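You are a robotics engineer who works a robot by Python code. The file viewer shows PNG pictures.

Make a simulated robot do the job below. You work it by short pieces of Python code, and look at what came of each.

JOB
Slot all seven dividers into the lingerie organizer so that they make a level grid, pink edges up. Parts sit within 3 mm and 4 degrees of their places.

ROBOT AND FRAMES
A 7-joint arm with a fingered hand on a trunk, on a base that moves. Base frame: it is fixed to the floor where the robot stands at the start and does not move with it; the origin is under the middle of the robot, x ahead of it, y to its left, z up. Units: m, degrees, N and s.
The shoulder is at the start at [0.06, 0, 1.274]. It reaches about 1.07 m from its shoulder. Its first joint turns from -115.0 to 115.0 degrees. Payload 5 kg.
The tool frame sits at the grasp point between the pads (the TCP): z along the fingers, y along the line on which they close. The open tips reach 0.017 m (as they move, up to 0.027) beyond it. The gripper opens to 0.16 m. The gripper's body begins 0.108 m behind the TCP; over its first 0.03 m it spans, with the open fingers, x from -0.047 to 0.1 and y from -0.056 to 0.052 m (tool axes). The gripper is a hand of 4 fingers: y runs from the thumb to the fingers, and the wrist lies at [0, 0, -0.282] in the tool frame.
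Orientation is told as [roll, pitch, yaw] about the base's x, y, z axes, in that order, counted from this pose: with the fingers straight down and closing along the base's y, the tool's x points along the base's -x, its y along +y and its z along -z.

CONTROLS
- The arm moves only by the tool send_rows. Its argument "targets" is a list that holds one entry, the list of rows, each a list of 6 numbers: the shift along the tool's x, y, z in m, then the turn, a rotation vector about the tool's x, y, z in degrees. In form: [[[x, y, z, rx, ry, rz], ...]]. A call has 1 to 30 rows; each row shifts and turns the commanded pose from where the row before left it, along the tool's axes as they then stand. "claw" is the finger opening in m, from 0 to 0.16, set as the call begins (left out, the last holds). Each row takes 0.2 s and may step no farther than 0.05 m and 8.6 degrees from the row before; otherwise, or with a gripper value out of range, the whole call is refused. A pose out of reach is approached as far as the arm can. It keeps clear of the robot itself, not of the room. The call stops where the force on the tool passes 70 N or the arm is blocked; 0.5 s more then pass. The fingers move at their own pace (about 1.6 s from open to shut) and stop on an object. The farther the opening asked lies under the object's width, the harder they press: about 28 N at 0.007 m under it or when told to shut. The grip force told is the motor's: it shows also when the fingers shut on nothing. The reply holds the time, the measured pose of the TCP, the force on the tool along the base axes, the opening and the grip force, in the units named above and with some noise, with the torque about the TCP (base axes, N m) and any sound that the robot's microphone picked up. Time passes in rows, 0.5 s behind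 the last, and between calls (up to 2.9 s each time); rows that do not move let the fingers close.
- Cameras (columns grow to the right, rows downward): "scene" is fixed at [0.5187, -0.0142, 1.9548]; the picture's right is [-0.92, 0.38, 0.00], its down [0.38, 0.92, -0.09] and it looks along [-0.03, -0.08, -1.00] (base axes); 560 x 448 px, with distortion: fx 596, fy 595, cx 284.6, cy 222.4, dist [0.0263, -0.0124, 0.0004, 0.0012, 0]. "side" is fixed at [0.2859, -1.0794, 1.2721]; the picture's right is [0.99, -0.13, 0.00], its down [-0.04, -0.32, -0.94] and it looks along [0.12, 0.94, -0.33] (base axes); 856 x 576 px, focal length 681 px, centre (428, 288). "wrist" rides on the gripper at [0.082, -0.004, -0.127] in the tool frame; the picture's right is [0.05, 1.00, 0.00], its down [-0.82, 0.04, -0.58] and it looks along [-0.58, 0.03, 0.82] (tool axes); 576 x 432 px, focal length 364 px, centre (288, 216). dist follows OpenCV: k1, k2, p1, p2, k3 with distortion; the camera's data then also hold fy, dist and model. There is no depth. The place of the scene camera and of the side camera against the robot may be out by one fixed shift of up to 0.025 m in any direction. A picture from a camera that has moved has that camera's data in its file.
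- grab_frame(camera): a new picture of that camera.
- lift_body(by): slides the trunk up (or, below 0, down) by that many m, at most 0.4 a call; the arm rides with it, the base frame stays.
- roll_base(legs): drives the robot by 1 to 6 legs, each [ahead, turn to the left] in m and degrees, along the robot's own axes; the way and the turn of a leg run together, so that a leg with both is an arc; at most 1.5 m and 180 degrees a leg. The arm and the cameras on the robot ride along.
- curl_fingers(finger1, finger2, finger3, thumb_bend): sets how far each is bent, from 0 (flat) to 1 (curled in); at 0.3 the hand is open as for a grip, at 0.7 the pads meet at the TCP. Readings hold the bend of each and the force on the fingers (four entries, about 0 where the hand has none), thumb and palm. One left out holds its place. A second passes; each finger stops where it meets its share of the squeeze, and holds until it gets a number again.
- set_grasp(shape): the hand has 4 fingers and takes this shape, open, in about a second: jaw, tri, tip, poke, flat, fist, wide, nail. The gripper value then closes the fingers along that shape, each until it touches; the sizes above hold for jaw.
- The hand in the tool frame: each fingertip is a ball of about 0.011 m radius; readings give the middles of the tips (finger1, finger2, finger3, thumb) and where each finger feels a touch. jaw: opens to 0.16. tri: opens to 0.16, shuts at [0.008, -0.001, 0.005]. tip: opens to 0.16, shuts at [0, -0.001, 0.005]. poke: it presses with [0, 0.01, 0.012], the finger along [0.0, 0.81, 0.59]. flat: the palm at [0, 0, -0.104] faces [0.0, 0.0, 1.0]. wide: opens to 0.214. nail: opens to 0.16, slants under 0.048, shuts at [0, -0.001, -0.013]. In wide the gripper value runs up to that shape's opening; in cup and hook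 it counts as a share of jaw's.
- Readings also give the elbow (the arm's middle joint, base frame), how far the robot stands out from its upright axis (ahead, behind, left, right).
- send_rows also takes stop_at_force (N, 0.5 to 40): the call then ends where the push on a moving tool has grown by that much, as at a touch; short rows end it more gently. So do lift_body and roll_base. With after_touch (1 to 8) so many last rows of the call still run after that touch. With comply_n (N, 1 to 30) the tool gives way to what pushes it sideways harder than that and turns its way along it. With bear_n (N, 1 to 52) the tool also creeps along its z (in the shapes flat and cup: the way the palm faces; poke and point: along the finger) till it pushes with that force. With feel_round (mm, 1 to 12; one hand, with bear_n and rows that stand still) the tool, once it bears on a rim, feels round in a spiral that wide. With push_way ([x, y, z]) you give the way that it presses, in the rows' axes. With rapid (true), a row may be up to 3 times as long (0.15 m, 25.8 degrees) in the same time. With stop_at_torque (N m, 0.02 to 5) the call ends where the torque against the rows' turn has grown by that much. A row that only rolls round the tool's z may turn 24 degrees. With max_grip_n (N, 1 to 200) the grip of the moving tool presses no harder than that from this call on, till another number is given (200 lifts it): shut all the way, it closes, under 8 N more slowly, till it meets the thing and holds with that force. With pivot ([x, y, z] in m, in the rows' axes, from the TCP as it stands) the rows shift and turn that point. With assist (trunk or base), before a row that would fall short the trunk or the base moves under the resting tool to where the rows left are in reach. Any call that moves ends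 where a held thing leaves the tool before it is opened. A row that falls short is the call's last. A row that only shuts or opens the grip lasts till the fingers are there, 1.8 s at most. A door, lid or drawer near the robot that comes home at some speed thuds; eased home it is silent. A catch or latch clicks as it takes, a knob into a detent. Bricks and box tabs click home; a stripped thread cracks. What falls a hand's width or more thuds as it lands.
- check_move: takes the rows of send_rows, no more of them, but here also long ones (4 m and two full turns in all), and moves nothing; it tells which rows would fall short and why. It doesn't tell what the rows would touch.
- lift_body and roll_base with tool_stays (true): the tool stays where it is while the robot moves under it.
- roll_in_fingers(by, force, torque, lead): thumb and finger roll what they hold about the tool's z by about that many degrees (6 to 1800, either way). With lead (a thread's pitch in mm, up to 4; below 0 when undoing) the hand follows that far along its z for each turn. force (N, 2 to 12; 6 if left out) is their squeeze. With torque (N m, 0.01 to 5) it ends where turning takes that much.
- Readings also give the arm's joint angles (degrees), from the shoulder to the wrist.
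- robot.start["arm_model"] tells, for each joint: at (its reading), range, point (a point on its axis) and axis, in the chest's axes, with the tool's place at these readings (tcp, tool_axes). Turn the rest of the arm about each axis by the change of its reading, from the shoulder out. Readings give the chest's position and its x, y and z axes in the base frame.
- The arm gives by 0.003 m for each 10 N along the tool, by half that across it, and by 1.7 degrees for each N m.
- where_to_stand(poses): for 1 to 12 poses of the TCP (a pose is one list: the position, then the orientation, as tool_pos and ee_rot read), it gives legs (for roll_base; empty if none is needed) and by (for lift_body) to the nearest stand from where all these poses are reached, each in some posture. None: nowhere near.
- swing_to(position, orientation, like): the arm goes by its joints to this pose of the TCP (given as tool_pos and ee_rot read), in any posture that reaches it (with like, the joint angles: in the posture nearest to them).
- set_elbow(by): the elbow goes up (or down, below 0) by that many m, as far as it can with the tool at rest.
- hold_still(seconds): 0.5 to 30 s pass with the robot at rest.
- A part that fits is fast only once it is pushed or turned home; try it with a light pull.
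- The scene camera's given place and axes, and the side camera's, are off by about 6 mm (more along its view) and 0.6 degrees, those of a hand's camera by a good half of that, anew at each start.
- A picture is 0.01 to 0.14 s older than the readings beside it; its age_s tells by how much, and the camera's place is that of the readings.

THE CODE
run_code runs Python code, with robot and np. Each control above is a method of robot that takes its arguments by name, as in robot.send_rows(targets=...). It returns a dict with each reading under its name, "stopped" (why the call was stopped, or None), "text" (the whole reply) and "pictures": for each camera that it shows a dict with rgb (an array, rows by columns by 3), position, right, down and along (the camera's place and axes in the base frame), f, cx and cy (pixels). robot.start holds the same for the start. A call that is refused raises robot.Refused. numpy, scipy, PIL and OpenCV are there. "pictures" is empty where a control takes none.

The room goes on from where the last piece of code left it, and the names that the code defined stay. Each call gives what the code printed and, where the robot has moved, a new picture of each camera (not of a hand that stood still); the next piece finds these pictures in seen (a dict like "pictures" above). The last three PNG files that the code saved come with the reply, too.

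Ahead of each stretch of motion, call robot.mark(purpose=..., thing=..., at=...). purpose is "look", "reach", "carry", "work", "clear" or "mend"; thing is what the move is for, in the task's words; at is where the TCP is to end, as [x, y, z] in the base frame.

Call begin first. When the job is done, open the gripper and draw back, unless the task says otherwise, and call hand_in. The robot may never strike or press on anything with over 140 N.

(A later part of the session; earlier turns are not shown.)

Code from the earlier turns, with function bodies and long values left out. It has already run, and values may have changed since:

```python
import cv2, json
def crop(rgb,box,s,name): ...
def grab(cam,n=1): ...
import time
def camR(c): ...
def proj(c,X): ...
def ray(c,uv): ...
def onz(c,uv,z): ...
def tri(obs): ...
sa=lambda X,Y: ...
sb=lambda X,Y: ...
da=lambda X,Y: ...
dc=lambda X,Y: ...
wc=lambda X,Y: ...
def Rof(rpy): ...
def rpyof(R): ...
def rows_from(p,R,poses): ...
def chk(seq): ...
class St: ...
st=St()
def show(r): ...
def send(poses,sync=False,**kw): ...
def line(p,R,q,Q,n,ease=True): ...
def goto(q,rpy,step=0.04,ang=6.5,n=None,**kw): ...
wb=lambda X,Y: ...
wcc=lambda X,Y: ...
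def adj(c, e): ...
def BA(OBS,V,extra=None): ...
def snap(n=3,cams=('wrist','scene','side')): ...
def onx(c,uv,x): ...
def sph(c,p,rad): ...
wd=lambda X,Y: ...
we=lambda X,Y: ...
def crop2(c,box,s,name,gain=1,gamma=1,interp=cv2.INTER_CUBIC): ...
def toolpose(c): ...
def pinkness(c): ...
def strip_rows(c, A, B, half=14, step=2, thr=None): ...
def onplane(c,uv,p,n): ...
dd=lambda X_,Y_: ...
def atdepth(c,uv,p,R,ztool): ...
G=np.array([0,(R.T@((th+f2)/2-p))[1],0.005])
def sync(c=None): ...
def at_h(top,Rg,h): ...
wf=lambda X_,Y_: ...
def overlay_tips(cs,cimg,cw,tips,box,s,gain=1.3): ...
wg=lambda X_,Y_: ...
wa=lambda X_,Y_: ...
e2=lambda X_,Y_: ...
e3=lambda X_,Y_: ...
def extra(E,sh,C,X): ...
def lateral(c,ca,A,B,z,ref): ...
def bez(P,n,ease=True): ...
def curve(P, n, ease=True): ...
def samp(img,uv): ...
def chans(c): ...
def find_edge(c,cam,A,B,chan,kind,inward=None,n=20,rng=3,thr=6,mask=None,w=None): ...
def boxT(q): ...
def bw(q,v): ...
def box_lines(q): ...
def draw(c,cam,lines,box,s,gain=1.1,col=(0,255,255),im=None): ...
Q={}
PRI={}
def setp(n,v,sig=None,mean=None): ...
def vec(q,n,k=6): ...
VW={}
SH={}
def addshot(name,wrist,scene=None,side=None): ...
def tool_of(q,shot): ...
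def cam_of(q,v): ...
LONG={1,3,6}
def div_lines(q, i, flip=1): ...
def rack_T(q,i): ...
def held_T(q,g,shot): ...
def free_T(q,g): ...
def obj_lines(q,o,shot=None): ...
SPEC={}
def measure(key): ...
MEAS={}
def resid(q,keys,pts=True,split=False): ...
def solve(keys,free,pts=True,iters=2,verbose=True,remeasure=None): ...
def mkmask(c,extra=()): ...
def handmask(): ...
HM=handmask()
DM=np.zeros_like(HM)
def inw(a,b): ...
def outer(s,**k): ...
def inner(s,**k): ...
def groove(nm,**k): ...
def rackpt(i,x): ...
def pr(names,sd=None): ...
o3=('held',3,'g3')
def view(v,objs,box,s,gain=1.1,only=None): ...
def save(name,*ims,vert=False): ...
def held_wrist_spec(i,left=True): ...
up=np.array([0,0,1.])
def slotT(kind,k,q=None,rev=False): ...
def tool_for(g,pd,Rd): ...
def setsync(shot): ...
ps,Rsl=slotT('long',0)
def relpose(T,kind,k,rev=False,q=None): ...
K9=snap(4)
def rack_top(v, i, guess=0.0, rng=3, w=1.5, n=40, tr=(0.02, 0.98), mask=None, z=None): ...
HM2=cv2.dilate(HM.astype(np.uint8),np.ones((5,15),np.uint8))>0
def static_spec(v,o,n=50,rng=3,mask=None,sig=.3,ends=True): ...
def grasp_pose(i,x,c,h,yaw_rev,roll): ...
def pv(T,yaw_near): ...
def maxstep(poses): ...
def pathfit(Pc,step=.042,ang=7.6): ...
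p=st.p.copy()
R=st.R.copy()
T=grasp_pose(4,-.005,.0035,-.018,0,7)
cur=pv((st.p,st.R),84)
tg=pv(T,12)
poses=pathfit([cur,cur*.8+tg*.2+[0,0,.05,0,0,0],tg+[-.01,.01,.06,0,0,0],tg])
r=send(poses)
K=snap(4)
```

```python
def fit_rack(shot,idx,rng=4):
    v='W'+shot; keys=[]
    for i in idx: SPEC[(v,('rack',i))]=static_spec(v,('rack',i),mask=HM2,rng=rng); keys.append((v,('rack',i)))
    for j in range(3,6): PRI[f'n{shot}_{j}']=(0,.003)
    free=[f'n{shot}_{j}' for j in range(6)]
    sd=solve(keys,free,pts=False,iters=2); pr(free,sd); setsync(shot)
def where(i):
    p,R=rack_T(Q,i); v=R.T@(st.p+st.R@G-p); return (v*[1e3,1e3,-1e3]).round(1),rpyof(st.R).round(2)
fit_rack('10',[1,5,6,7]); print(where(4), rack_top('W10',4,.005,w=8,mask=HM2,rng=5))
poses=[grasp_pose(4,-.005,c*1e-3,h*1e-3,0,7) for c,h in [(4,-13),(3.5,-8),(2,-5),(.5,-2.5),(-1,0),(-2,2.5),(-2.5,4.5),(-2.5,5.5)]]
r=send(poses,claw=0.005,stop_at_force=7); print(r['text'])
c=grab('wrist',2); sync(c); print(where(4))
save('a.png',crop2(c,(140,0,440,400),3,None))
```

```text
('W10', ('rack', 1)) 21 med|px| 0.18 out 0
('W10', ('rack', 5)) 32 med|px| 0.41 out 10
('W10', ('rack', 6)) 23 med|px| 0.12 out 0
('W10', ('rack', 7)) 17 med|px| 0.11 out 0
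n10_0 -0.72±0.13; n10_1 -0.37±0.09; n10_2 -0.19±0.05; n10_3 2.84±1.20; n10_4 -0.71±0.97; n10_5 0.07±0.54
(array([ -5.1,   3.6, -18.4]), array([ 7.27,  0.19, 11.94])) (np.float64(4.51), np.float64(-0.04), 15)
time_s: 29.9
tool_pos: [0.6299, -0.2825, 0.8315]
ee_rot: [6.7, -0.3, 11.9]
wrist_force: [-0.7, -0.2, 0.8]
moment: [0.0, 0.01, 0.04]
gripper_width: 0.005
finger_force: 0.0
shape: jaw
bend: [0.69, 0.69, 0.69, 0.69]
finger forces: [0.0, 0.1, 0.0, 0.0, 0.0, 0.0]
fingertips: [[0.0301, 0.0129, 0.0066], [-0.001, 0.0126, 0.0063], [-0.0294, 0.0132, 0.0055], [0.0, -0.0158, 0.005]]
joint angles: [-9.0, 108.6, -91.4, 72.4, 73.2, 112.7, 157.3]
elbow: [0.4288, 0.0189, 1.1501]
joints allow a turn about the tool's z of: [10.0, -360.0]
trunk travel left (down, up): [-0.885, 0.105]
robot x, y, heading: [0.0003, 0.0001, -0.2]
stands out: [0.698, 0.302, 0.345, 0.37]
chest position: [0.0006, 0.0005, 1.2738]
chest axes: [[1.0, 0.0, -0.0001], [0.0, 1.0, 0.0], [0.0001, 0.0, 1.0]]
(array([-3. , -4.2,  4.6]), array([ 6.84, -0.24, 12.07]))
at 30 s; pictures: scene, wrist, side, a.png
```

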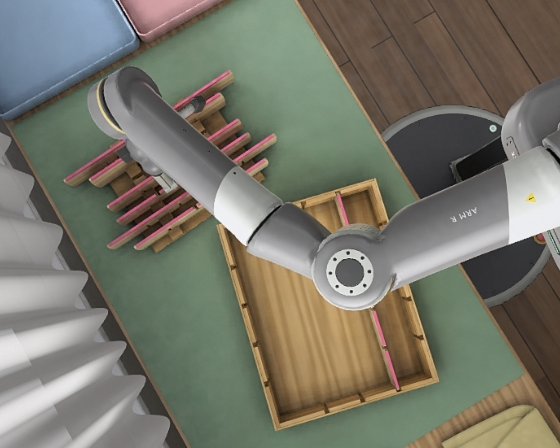

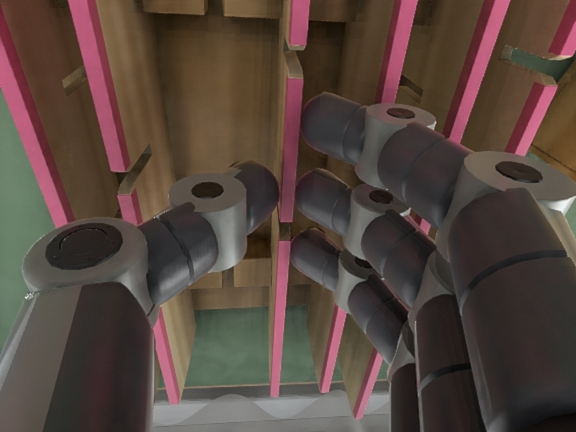

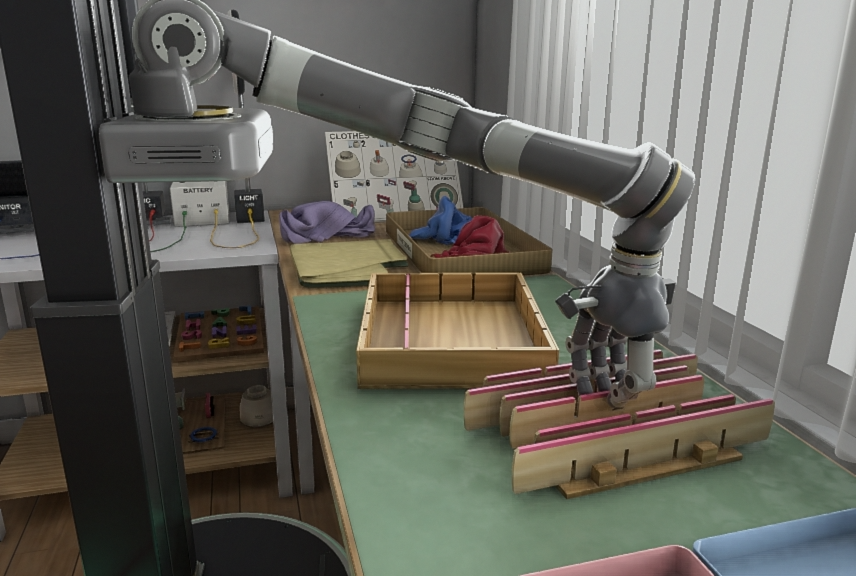

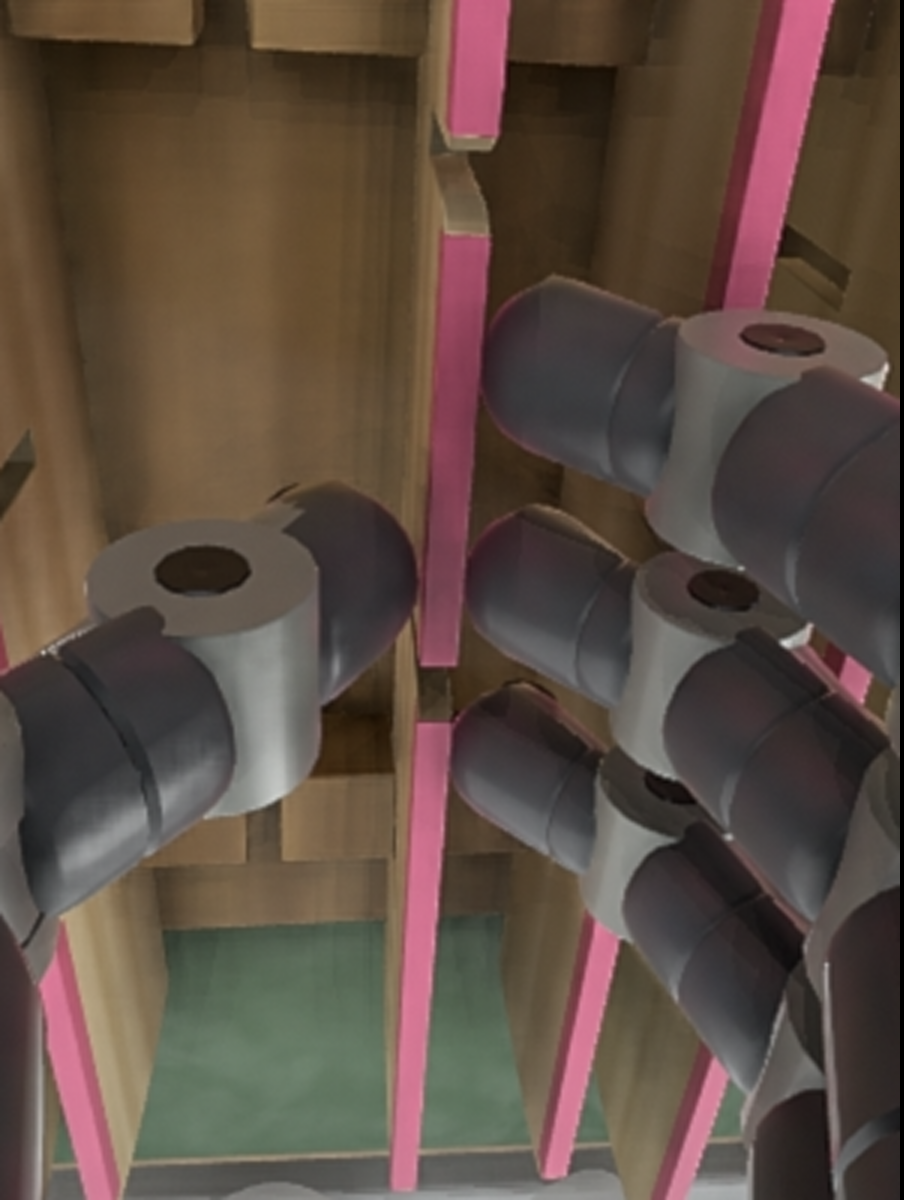

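```python
def close_lift(thing,at):
    r=send([(st.p,st.R)]*2,claw=0.0); print(r['finger forces'],r['gripper_width'],r.get('touch'))
    assert r['finger_force']>15
    robot.mark(purpose='carry',thing=thing,at=[float(x) for x in at])
    p=st.p.copy(); R=st.R.copy()
    r=send([(p+[0,0,dz],R) for dz in (.003,.009,.019,.034,.052,.070,.084,.090)]); show(r); print(r['finger forces'])
def init_held(g,i,shot,rev,e0):
    for j,v in enumerate(e0): setp(f'{g}_{j}',v,[.005,.002,.004,.1,.02,.01][j])
close_lift('short divider',slotT('short',3)[0])
K=snap(4); addshot('11',K['wrist'],K['scene'],K['side'])
init_held('g4',4,'11',0,[.004,-.0002,.001,np.radians(-4),0,0]); o4=('held',4,'g4')
save('a.png',view('W11',[o4],(255,0,320,216),4,only='tpbse'),view('W11',[o4],(245,216,310,432),4),view('D11',[o4],(490,290,740,420),3.3))
```

```text
[8.7, 7.2, 8.2, 0.1, 24.1, 0.0] 0.0017 [[0.0299, 0.0029, 0.0047], [0.0006, 0.0034, 0.0047], [-0.0308, 0.0035, 0.0046], [0.0001, -0.0026, 0.0037]]
{'stopped': None, 'time_s': 33.6, 'tool_pos': [0.6285, -0.281, 0.9204], 'ee_rot': [6.6, -0.3, 11.9], 'wrist_force': [0.5, 0.9, 0.1], 'moment': [-0.03, -0.02, 0.01], 'gripper_width': 0.0017, 'finger_force': 28.4}
[8.7, 7.3, 8.2, 0.0, 24.3, 0.1]
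at 34 s; pictures: scene, wrist, side, a.png
```

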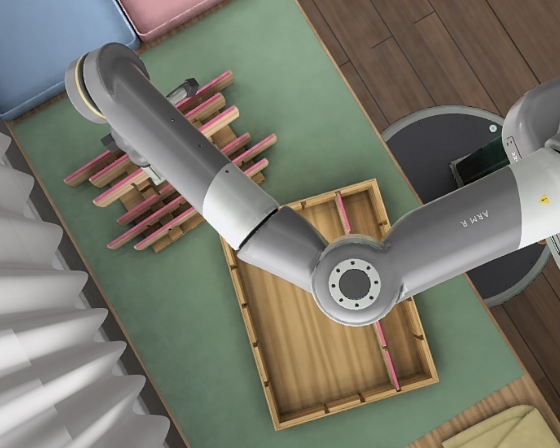

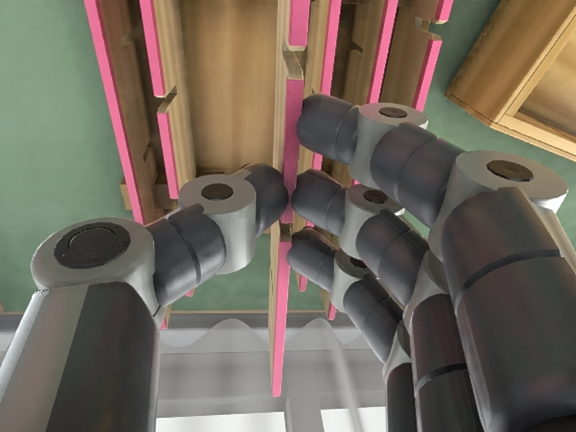

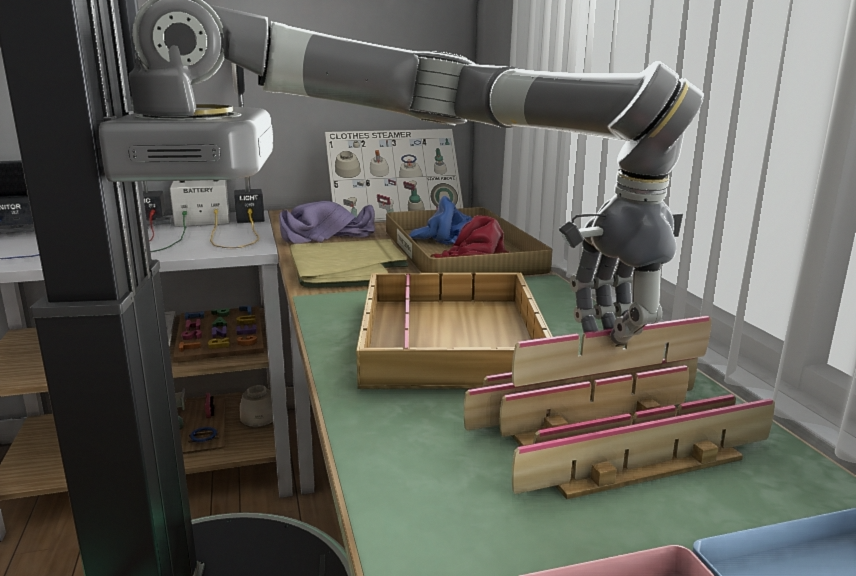

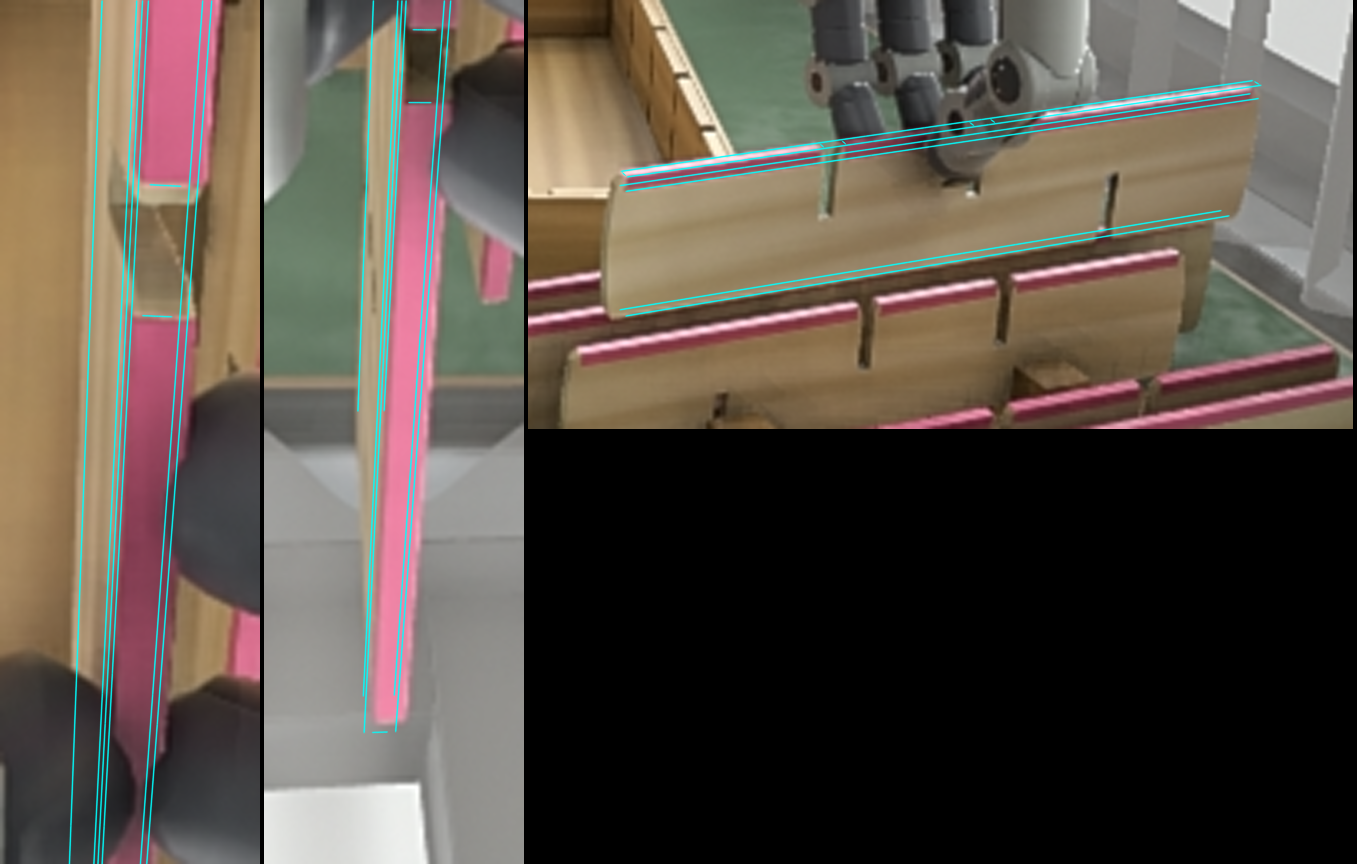

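```python
def side_spec(v,o):
    Ls=obj_lines(Q,o,VW[v][2]); cam=cam_of(Q,v); y=Ls['t+'][0]-Ls['t-'][0]
    near='+' if (cam['position']-Ls['c'][0])@y>0 else '-'
    return [('p'+near,'pink',1,dict(inward=up,n=40,rng=2.5)),('b'+near,'L',0,dict(n=20,rng=2,tr=(0.03,.97),sig=.5))]
def fit_held(o,shot,side=True,extra=()):
    g=o[2]; keys=[('W'+shot,o)]; SPEC[keys[0]]=held_wrist_spec(o[1])
    if side: keys.append(('D'+shot,o)); SPEC[keys[1]]=side_spec('D'+shot,o)
    free=[f'{g}_{j}' for j in range(6)]+[f'n{shot}_{j}' for j in range(6)]
    sd=solve(keys+list(extra),free,pts=False,iters=3); pr(free[:6],sd); setsync(shot)
fit_held(o4,'11')
ps,Rsl=slotT('short',3,rev=True)
T=tool_for('g4',ps+[0,0,.067],Rsl)
def curve2(Pc,n,e=.3):
    s=np.linspace(0,1,n+1)[1:]
    # trapezoid speed profile
    sp=np.minimum(1,np.minimum((np.arange(n)+.7),(n-np.arange(n)-.3))/2.6); s=np.cumsum(sp)/sp.sum()
    out=[]
    for t in s:
        Z=[np.array(p,float) for p in Pc]
        while len(Z)>1: Z=[a+(b-a)*t for a,b in zip(Z[:-1],Z[1:])]
        out.append((Z[0][:3],Rof(Z[0][3:])))
    return out
def pathfit(Pc,step=.042,ang=8.2):
    for n in range(3,31):
        poses=curve2(Pc,n); a,b=maxstep(poses)
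        if a<=step and b<=ang: return poses
    raise RuntimeError(maxstep(poses))
def arc(T,yaw0,yaw1,lift0,lift1):
    cur=pv((st.p,st.R),yaw0); tg=pv(T,yaw1)
    a=cur*2/3+tg/3; b=cur/3+tg*2/3
    a[:2]=cur[:2]*.75+tg[:2]*.25; b[:2]=cur[:2]*.15+tg[:2]*.85
    a[2]=cur[2]+lift0; b[2]=tg[2]+lift1
    return pathfit([cur,a,b,tg])
poses=arc(T,12,174,.015,.045); print(len(poses),maxstep(poses),pv(T,174))
ck=robot.check_move(targets=[rows_from(st.p,st.R,poses)]); print(ck['text'])
if 'every row' in ck['text']:
    r=send(poses); print(r['text'])
    K=snap(4); addshot('12',K['wrist'],K['scene'],K['side']); print(relpose(held_T(Q,'g4','12'),'short',3,True))
    save('a.png',view('W12',[('box',),o4],(0,0,576,432),2.2,only='tbe'))
    save('b.png',view('D12',[('box',),o4],(350,220,570,330),6,only='tbe'))
```

```text
('W11', ('held', 4, 'g4')) 108 med|px| 0.1 out 1
('D11', ('held', 4, 'g4')) 52 med|px| 0.09 out 0
g4_0 3.92±0.13; g4_1 0.70±0.04; g4_2 0.88±0.26; g4_3 -98.32±1.36; g4_4 10.93±1.74; g4_5 4.99±0.45
22 (np.float64(0.0294), np.float64(8.14)) [  0.4839   0.1794   0.898    5.6352  -0.6114 173.6563]
every row is in reach
fingertips at the last pose, as now bent (base frame): [[0.513, 0.165, 0.891], [0.483, 0.167, 0.892], [0.453, 0.171, 0.892], [0.486, 0.19, 0.893]]
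time_s: 38.4
tool_pos: [0.485, 0.1782, 0.896]
ee_rot: [5.7, -0.5, 173.4]
wrist_force: [-0.2, -0.1, -0.7]
moment: [0.01, 0.01, 0.0]
gripper_width: 0.0016
finger_force: 27.8
shape: jaw
bend: [0.7, 0.7, 0.7, 0.7]
finger forces: [8.5, 7.2, 8.4, 0.0, 24.1, 0.1]
fingertips: [[0.0305, 0.0098, 0.0059], [0.0007, 0.0111, 0.0053], [-0.0297, 0.011, 0.0052], [0.0009, -0.0118, 0.0023]]
touch: [[0.0308, 0.0017, 0.005], [0.0003, 0.0022, 0.0052], [-0.0304, 0.0022, 0.0052], [0.0002, -0.0014, 0.0039]]
joint angles: [-81.6, 86.5, -72.9, 114.5, 64.0, 84.1, 41.1]
elbow: [0.1546, 0.3755, 1.2944]
joints allow a turn about the tool's z of: [120.0, -330.0]
trunk travel left (down, up): [-0.885, 0.105]
robot x, y, heading: [0.0003, 0.0001, -0.2]
stands out: [0.595, 0.302, 0.455, 0.345]
chest position: [0.0006, 0.0012, 1.2812]
chest axes: [[1.0, 0.0, -0.0001], [0.0, 1.0, -0.0002], [0.0001, 0.0002, 1.0]]
(array([-2.16,  0.2 , 63.32]), array([ 0.18,  0.32, -0.06]))
at 38 s; pictures: scene, wrist, side, a.png, b.png
```

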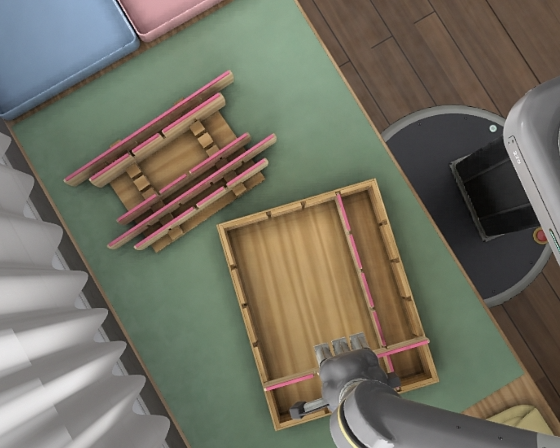

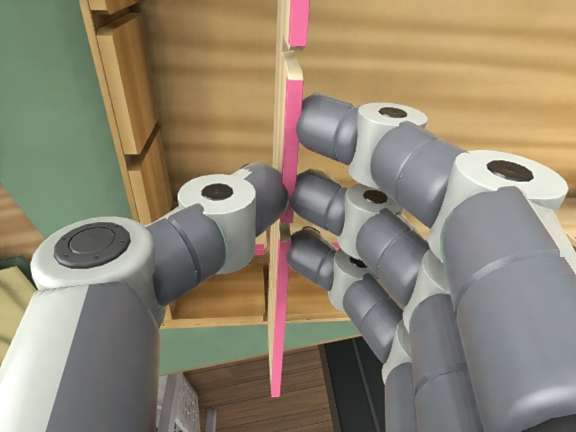

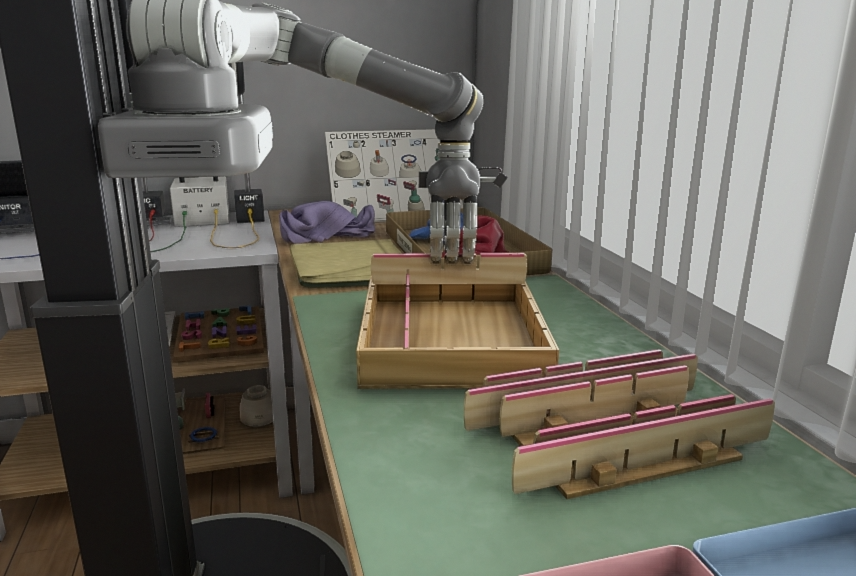

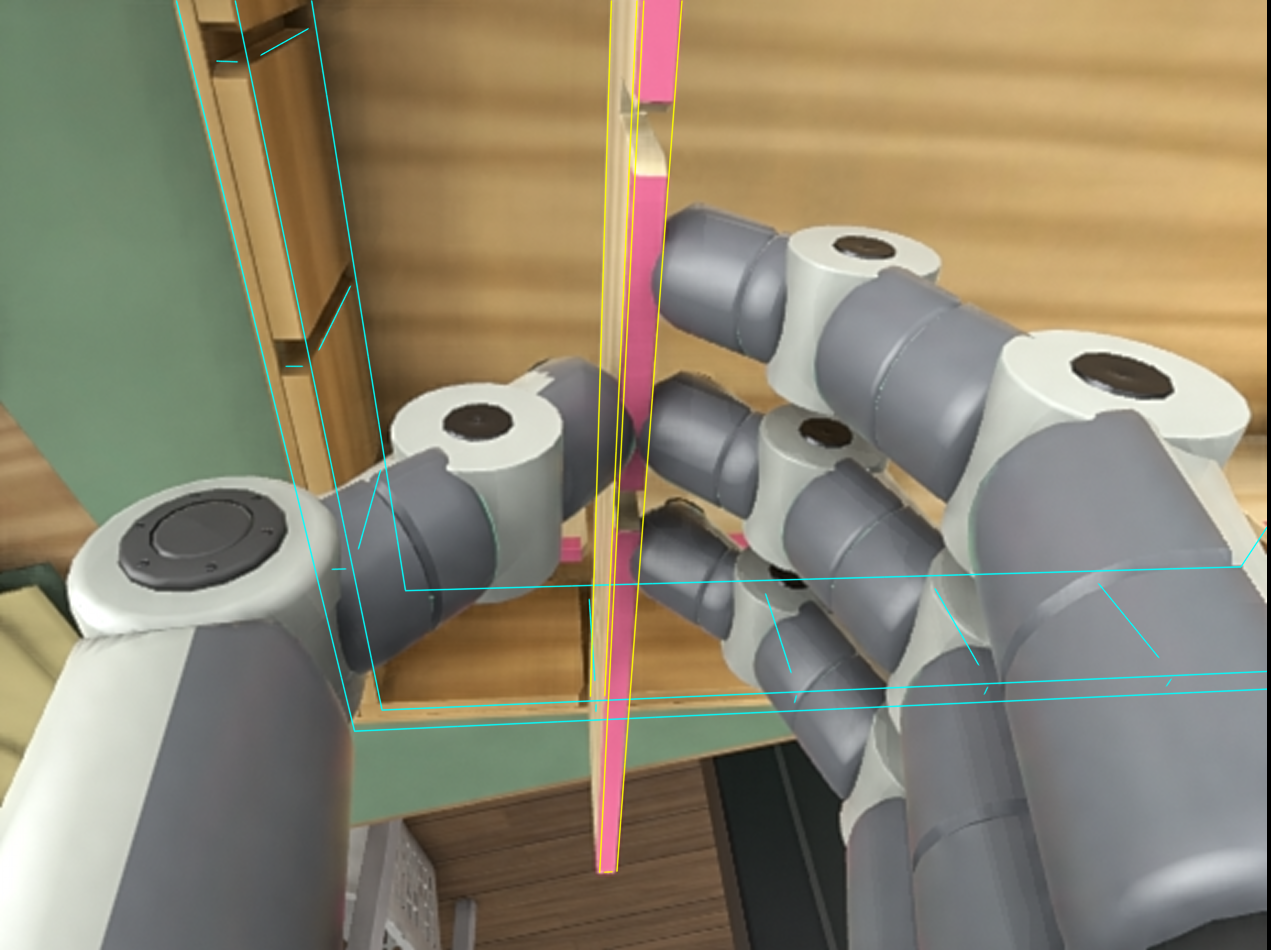

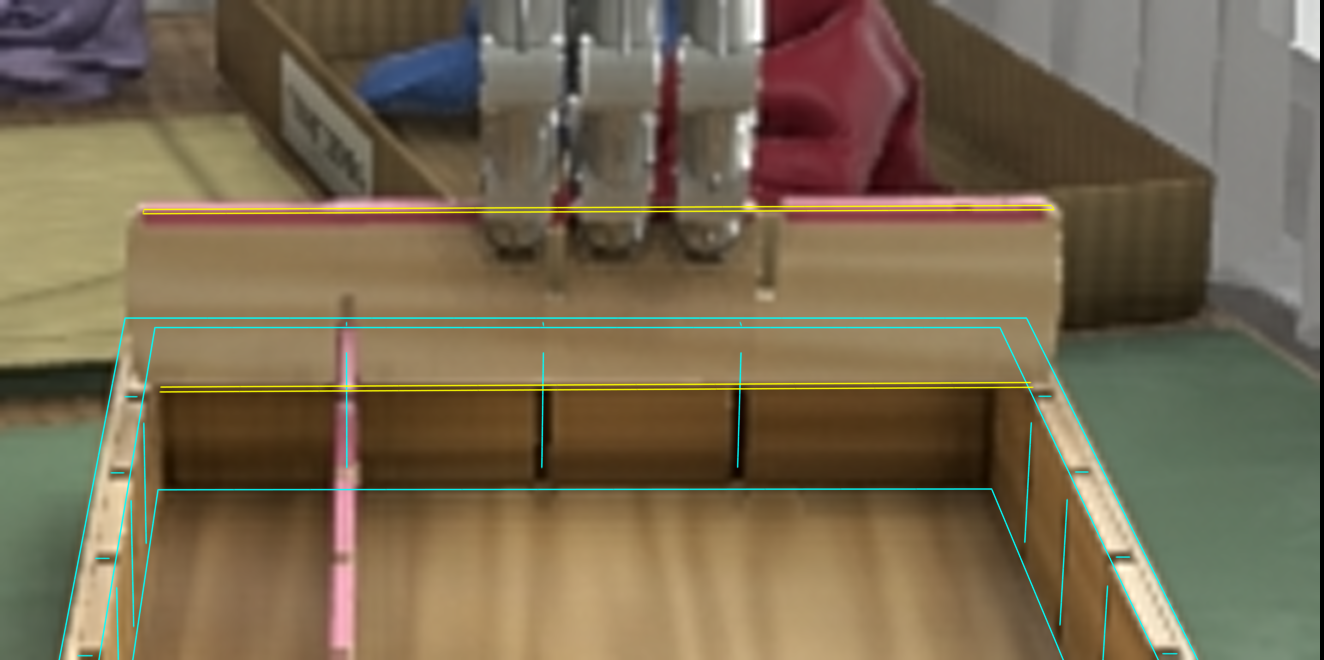

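```python
K['wrist']['mask']=HM|DM
bx=('box',)
def loose(shot,s1=.002,s2=.004):
    for j in range(6): PRI[f'n{shot}_{j}']=(0,s1 if j<3 else s2)
def boxspec_short(k,rng):
    S_=[('ix-','L',1,dict(inward=inw('ox+','ox-'),n=70,rng=rng,thr=5)),outer('x-',n=70,rng=rng),outer('y+',n=70,rng=rng)]
    S_+=[groove(f'gx{i}+',rng=rng,w=3.5) for i in (1,2)]+[groove(f'mx{i}+',rng=rng,w=8,n=2) for i in (1,2)]
    return S_
def scene_spec(trs=((.01,.3),(.7,.99))):
    return [('c','pink','bright',dict(n=14,rng=2.5,w=2,tr=t,thr=10)) for t in trs]+[('e-','pink',1,dict(inward=inw('e-','e+'),n=1,rng=3,thr=6,sig=.5)),('e+','pink',-1,dict(inward=inw('e-','e+'),n=1,rng=3,thr=6,sig=.5))]
def side_face_spec(v,o):
    S_=side_spec(v,o)
    return S_+[('pe-','pink',1,dict(inward=inw('e-','e+'),n=1,rng=3,thr=6,sig=.4)),('pe+','pink',-1,dict(inward=inw('e-','e+'),n=1,rng=3,thr=6,sig=.4))]
_dl=div_lines
def div_lines(q,i):
    D=_dl(q,i); L=q['Ll'] if i in LONG else q['Ls']
    D['pe-']=np.array([[-L,0,-.003],[-L,0,-.006]]); D['pe+']=np.array([[L,0,-.003],[L,0,-.006]]); return D
loose('12'); Q['n12_0']=-.002; Q['n12_2']=.002
SPEC[('W12',bx)]=boxspec_short(3,6); SPEC[('W12',o4)]=held_wrist_spec(4); SPEC[('D12',o4)]=side_face_spec('D12',o4)
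SPEC[('S12',o4)]=static_spec('S12',o4,n=50,rng=2.5,ends=False)
keys=[k for k in SPEC if k[0][1:]=='12']; free=[f'n12_{j}' for j in range(6)]
sd=solve(keys,free,pts=False,iters=3); pr(free,sd); print(relpose(held_T(Q,'g4','12'),'short',3,True))
save('a.png',view('W12',[('box',),o4],(60,0,400,400),3,only='tbe'))
save('b.png',view('S12',[('box',),o4],(250,325,445,410),7,only='te'),view('D12',[('box',),o4],(350,240,545,310),7,only='tbe'),vert=True)
```

```text
('W12', ('box',)) 68 med|px| 0.15 out 5
('W12', ('held', 4, 'g4')) 112 med|px| 0.56 out 2
('D12', ('held', 4, 'g4')) 50 med|px| 0.31 out 2
('S12', ('held', 4, 'g4')) 62 med|px| 0.06 out 0
n12_0 -2.58±0.20; n12_1 -0.40±0.13; n12_2 1.42±0.19; n12_3 -4.56±1.28; n12_4 -0.07±1.25; n12_5 -2.58±1.11
(array([ 0.37,  0.85, 64.74]), array([ 0.43,  0.35, -0.21]))
at 38 s; pictures: a.png, b.png
```

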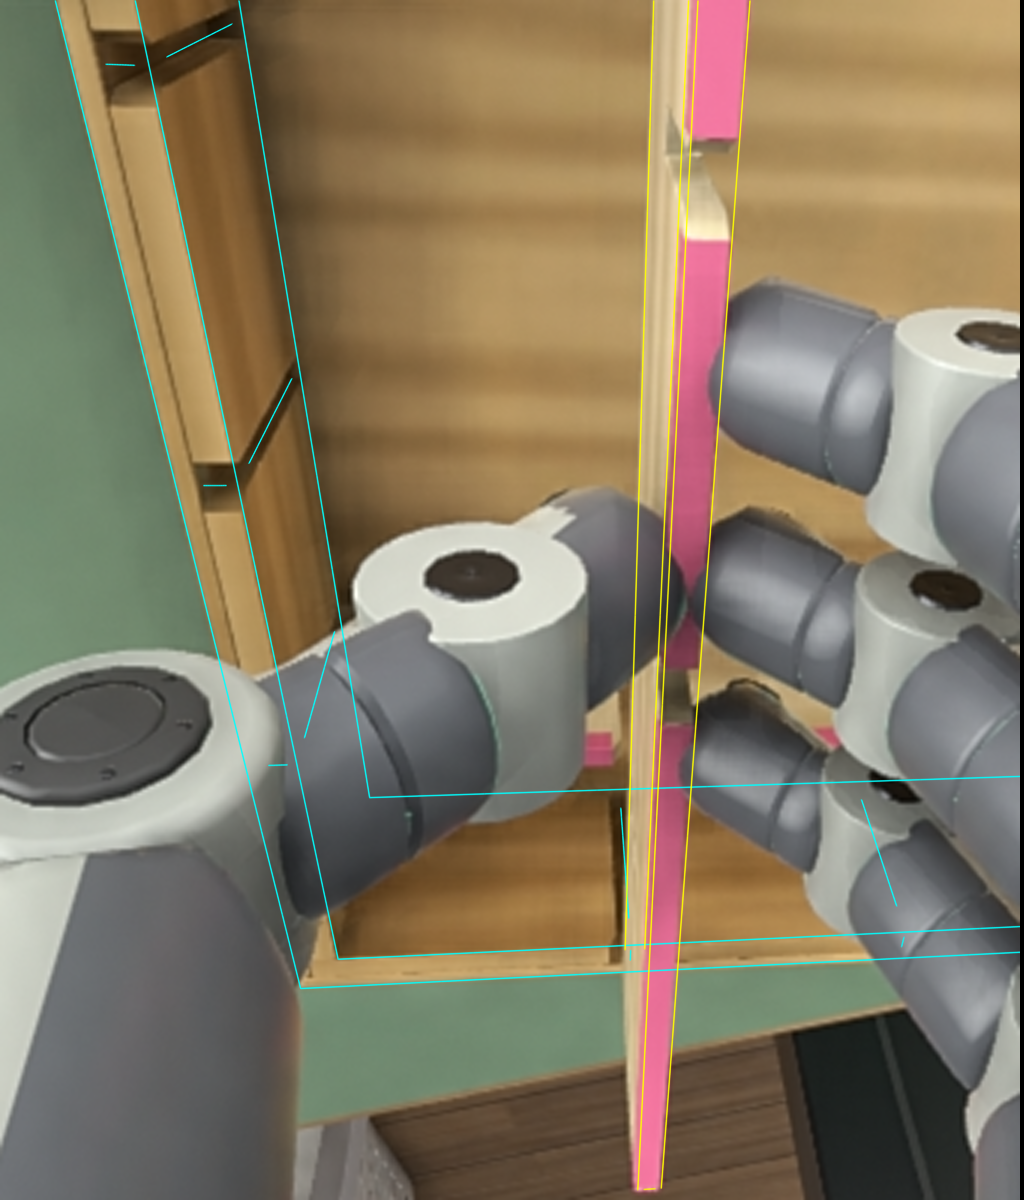

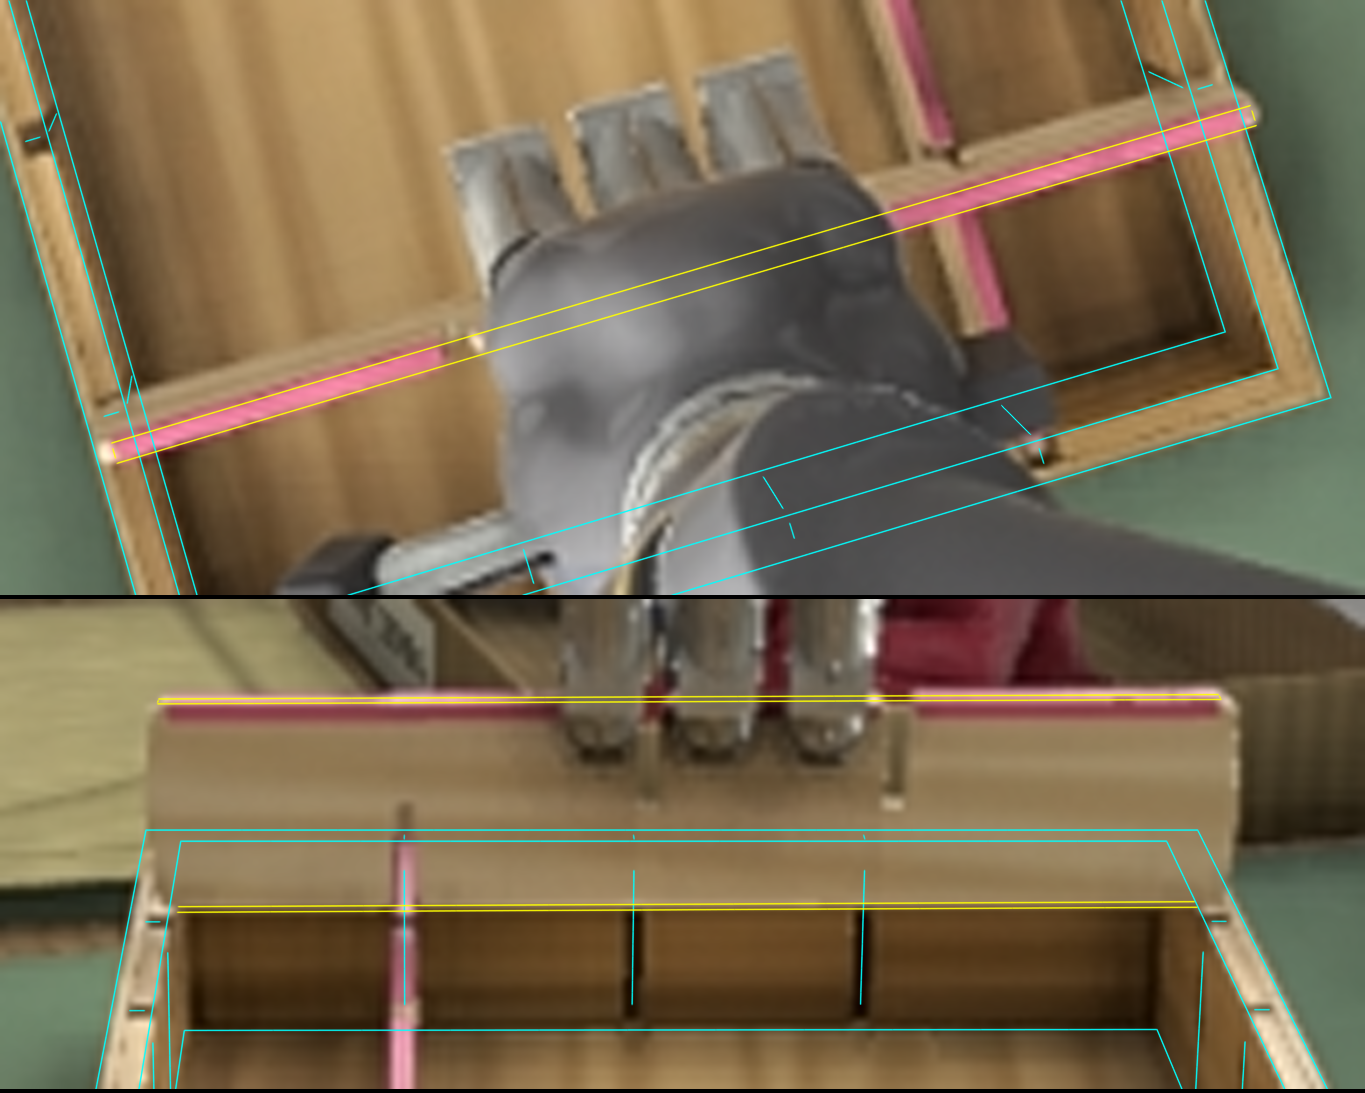

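```python
def regrasp(o,g2,shot):
    for j in range(6): setp(f'{g2}_{j}',Q[f'{o[2]}_{j}'],[.001,.001,.001,.02,.005,.004][j])
    o2=('held',o[1],g2)
    for t in 'WSD':
        if (t+shot,o) in SPEC: SPEC[(t+shot,o2)]=SPEC.pop((t+shot,o))
    return o2
o4b=regrasp(o4,'g4b','12')
for s_ in SH: loose(s_,.0008,.0025)
keys=list(SPEC); free=[n for n in Q if not n.startswith('n9_') and n not in('H',)]
for k in keys:
    if k not in MEAS: MEAS[k]=measure(k)
t0=time.time()
from scipy.sparse import lil_matrix
def solve_fast(keys,free,pts=True,iters=4):
    # Gauss-Newton; each parameter is only re-evaluated on the views it can affect
    def rob(r): return np.sign(r)*np.sqrt(4*np.log1p(r*r/4))
    for it in range(iters):
        base=resid(Q,keys,pts,True); order=list(base); off=np.cumsum([0]+[len(base[k]) for k in order]); idx={k:slice(off[i],off[i+1]) for i,k in enumerate(order)}
        r0=np.concatenate([base[k] for k in order]); w=1/np.sqrt(1+r0*r0/4); J=np.zeros((len(r0),len(free)))
        for j,n in enumerate(free):
            ks=keys; pp=pts
            if n[0]=='n': sh_=n[1:].split('_')[0]; ks=[k for k in keys if VW[k[0]][2]==sh_]; pp=pts and sh_ in'0123' and len(sh_)==1
            elif n[0]=='g' and '_' in n: g=n.split('_')[0]; ks=[k for k in keys if len(k[1])>2 and k[1][2]==g]; pp=False
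            elif n[:3]=='cap': ks=[]
            elif n[0]=='r': ks=[k for k in keys if k[1][0]=='rack']
            q=dict(Q); q[n]+=1e-6
            for k,v in resid(q,ks,pp,True).items(): J[idx[k],j]=(v-base[k])/1e-6
        A=(J*w[:,None]).T@(J*w[:,None]); b=(J*w[:,None]).T@(r0*w)
        for j,n in enumerate(free):
            m,sg=PRI.get(n,(Q[n],.05)); A[j,j]+=1/sg**2; b[j]+=(Q[n]-m)/sg**2
        dx=-np.linalg.solve(A,b)
        for j,n in enumerate(free): Q[n]+=dx[j]
    return dict(zip(free,np.sqrt(np.diag(np.linalg.inv(A)))))
for it in range(2):
    sd=solve_fast(keys,free,iters=3)
    for k in keys: MEAS[k]=measure(k)
sd=solve_fast(keys,free,iters=2); print(time.time()-t0)
def rep(keys):
    print(' | '.join(f"{k[0]} {k[1][0]}{k[1][1] if len(k[1])>1 else ''} n{len(r)} {np.median(np.abs(r*np.array([m[4] for m in MEAS[k]]))):.2f}" for k,r in resid(Q,keys,False,True).items()))
rep(keys)
pr([n for n in free if n[0] not in 'nc' and n[:2] not in('rl','ra')],sd)
for s_ in SH: print(s_,(vec(Q,f'n{s_}_')*1e3).round(1))
print(relpose(held_T(Q,'g4b','12'),'short',3,True))
```

```text
18.426064252853394
S0 box n134 0.07 | D0 box n144 0.12 | W7 box n143 0.09 | W7 held3 n115 0.22 | W6 held3 n106 0.22 | D7 held3 n69 0.13 | D6 held3 n53 0.05 | S7 held3 n24 0.12 | W8 box n81 0.08 | W8 held3 n116 0.28 | D8 held3 n20 0.19 | S8 held3 n25 0.12 | W10 rack1 n21 0.09 | W10 rack5 n32 0.38 | W10 rack6 n22 0.02 | W10 rack7 n17 0.09 | W11 held4 n109 0.10 | D11 held4 n52 0.04 | W12 box n70 0.09 | W12 held4 n111 0.10 | S12 held4 n62 0.11 | D12 held4 n50 0.11
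Ewrist0 0.01±0.35; Ewrist1 0.45±0.35; Ewrist2 5.65±0.49; Ewrist3 -2.43±1.06; Ewrist4 1.49±1.32; Ewrist5 6.70±1.36; Escene0 -2.99±3.61; Escene1 1.74±3.70; Escene2 -0.64±3.52; Escene3 0.43±2.21; Escene4 3.66±1.47; Escene5 1.06±1.31; Eside0 -3.88±3.60; Eside1 1.69±3.53; Eside2 0.85±3.64; Eside3 -5.14±0.71; Eside4 -3.66±1.26; Eside5 6.53±0.82; sh0 -3.26±3.60; sh1 11.05±3.68; sh2 -12.58±3.56; bx 469.40±0.44; by 69.82±0.47; bz 831.51±0.54; byaw -106.25±1.32; a 156.05±0.21; b 195.98±0.27; t 10.83±0.08; gx0 -79.83±0.26; gx1 -12.07±0.12; gx2 56.15±0.13; gy0 -111.16±0.19; gy1 -37.00±0.34; gy2 37.56±0.53; gy3 111.03±0.45; Ll 185.91±0.28; Ls 146.03±0.23; pw 2.48±0.01; Hd 59.86±0.21; mw 4.96±0.03; sp 74.21±0.17; rx 634.17±0.51; ry -278.74±0.47; rz 832.04±0.56; ryaw 207.44±1.46; rp 30.04±0.08; g3_0 16.59±0.37; g3_1 -0.37±0.29; g3_2 1.65±0.51; g3_3 -100.12±1.61; g3_4 0.27±1.59; g3_5 0.40±1.42; g4_0 4.42±0.36; g4_1 0.50±0.29; g4_2 0.36±0.54; g4_3 -98.37±1.91; g4_4 9.71±2.18; g4_5 4.25±1.48; g4b_0 4.26±0.35; g4b_1 0.30±0.29; g4b_2 1.22±0.51; g4b_3 -98.89±1.88; g4b_4 12.23±1.81; g4b_5 2.53±1.44
0 [ 0.  -0.  -0.5  0.6 -1.   1. ]
1 [ 1.2  0.2  1.3  0.2  3.1 -1.3]
2 [ 0.3  0.2 -1.   0.7  0.4 -0.7]
3 [ 0.1 -0.   0.   0.4 -3.2  0.3]
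6 [-1.   0.2 -0.6  0.3 -0.4  0.4]
7 [ 0.1 -0.3  0.5 -2.7 -2.5 -0.9]
8 [ 0.2 -0.1 -0.5 -2.2  0.4 -1.3]
9 [0. 0. 0. 0. 0. 0.]
10 [-0.1 -0.3  0.3  0.5  0.   0.1]
11 [ 0.  -0.1 -0.3  0.1 -0.6  0.4]
12 [-0.9  0.2  0.7  0.3  1.3 -1.3]
(array([ 0.24,  0.72, 64.81]), array([ 0.13,  0.32, -0.22]))
at 38 s; pictures: none, as the robot has not moved
```

```python
Q.update(gy0=-.1112,gy1=-.0371,gy2=.0371,gy3=.1112)
def insert(g,shot,kind,k,rev,zs=(.063,.059,.054,.046,.036,.026,.016,.008,.003,0,-.0015),F=6):
    setsync(shot); ps,Rsl=slotT(kind,k,rev=rev)
    r=send([tool_for(g,ps+[0,0,z],Rsl) for z in zs],stop_at_force=F); show(r); print(r['finger forces'])
    return r
r=insert('g4b','12','short',3,True)
K=snap(4); addshot('13',K['wrist'],K['scene'],K['side']); print(relpose(held_T(Q,'g4b','13'),'short',3,True))
save('b.png',view('D13',[],(350,240,570,360),6))
```

```text
{'stopped': None, 'time_s': 41.8, 'tool_pos': [0.484, 0.1783, 0.8305], 'ee_rot': [5.6, -0.9, 173.9], 'wrist_force': [0.2, -0.6, 2.5], 'moment': [0.0, -0.05, 0.01], 'gripper_width': 0.002, 'finger_force': 27.9}
[9.5, 7.6, 9.1, 0.0, 26.5, 0.0]
(array([ 0.12, -2.53,  0.64]), array([ 0.07, -0.17,  0.28]))
at 42 s; pictures: scene, wrist, side, b.png
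```

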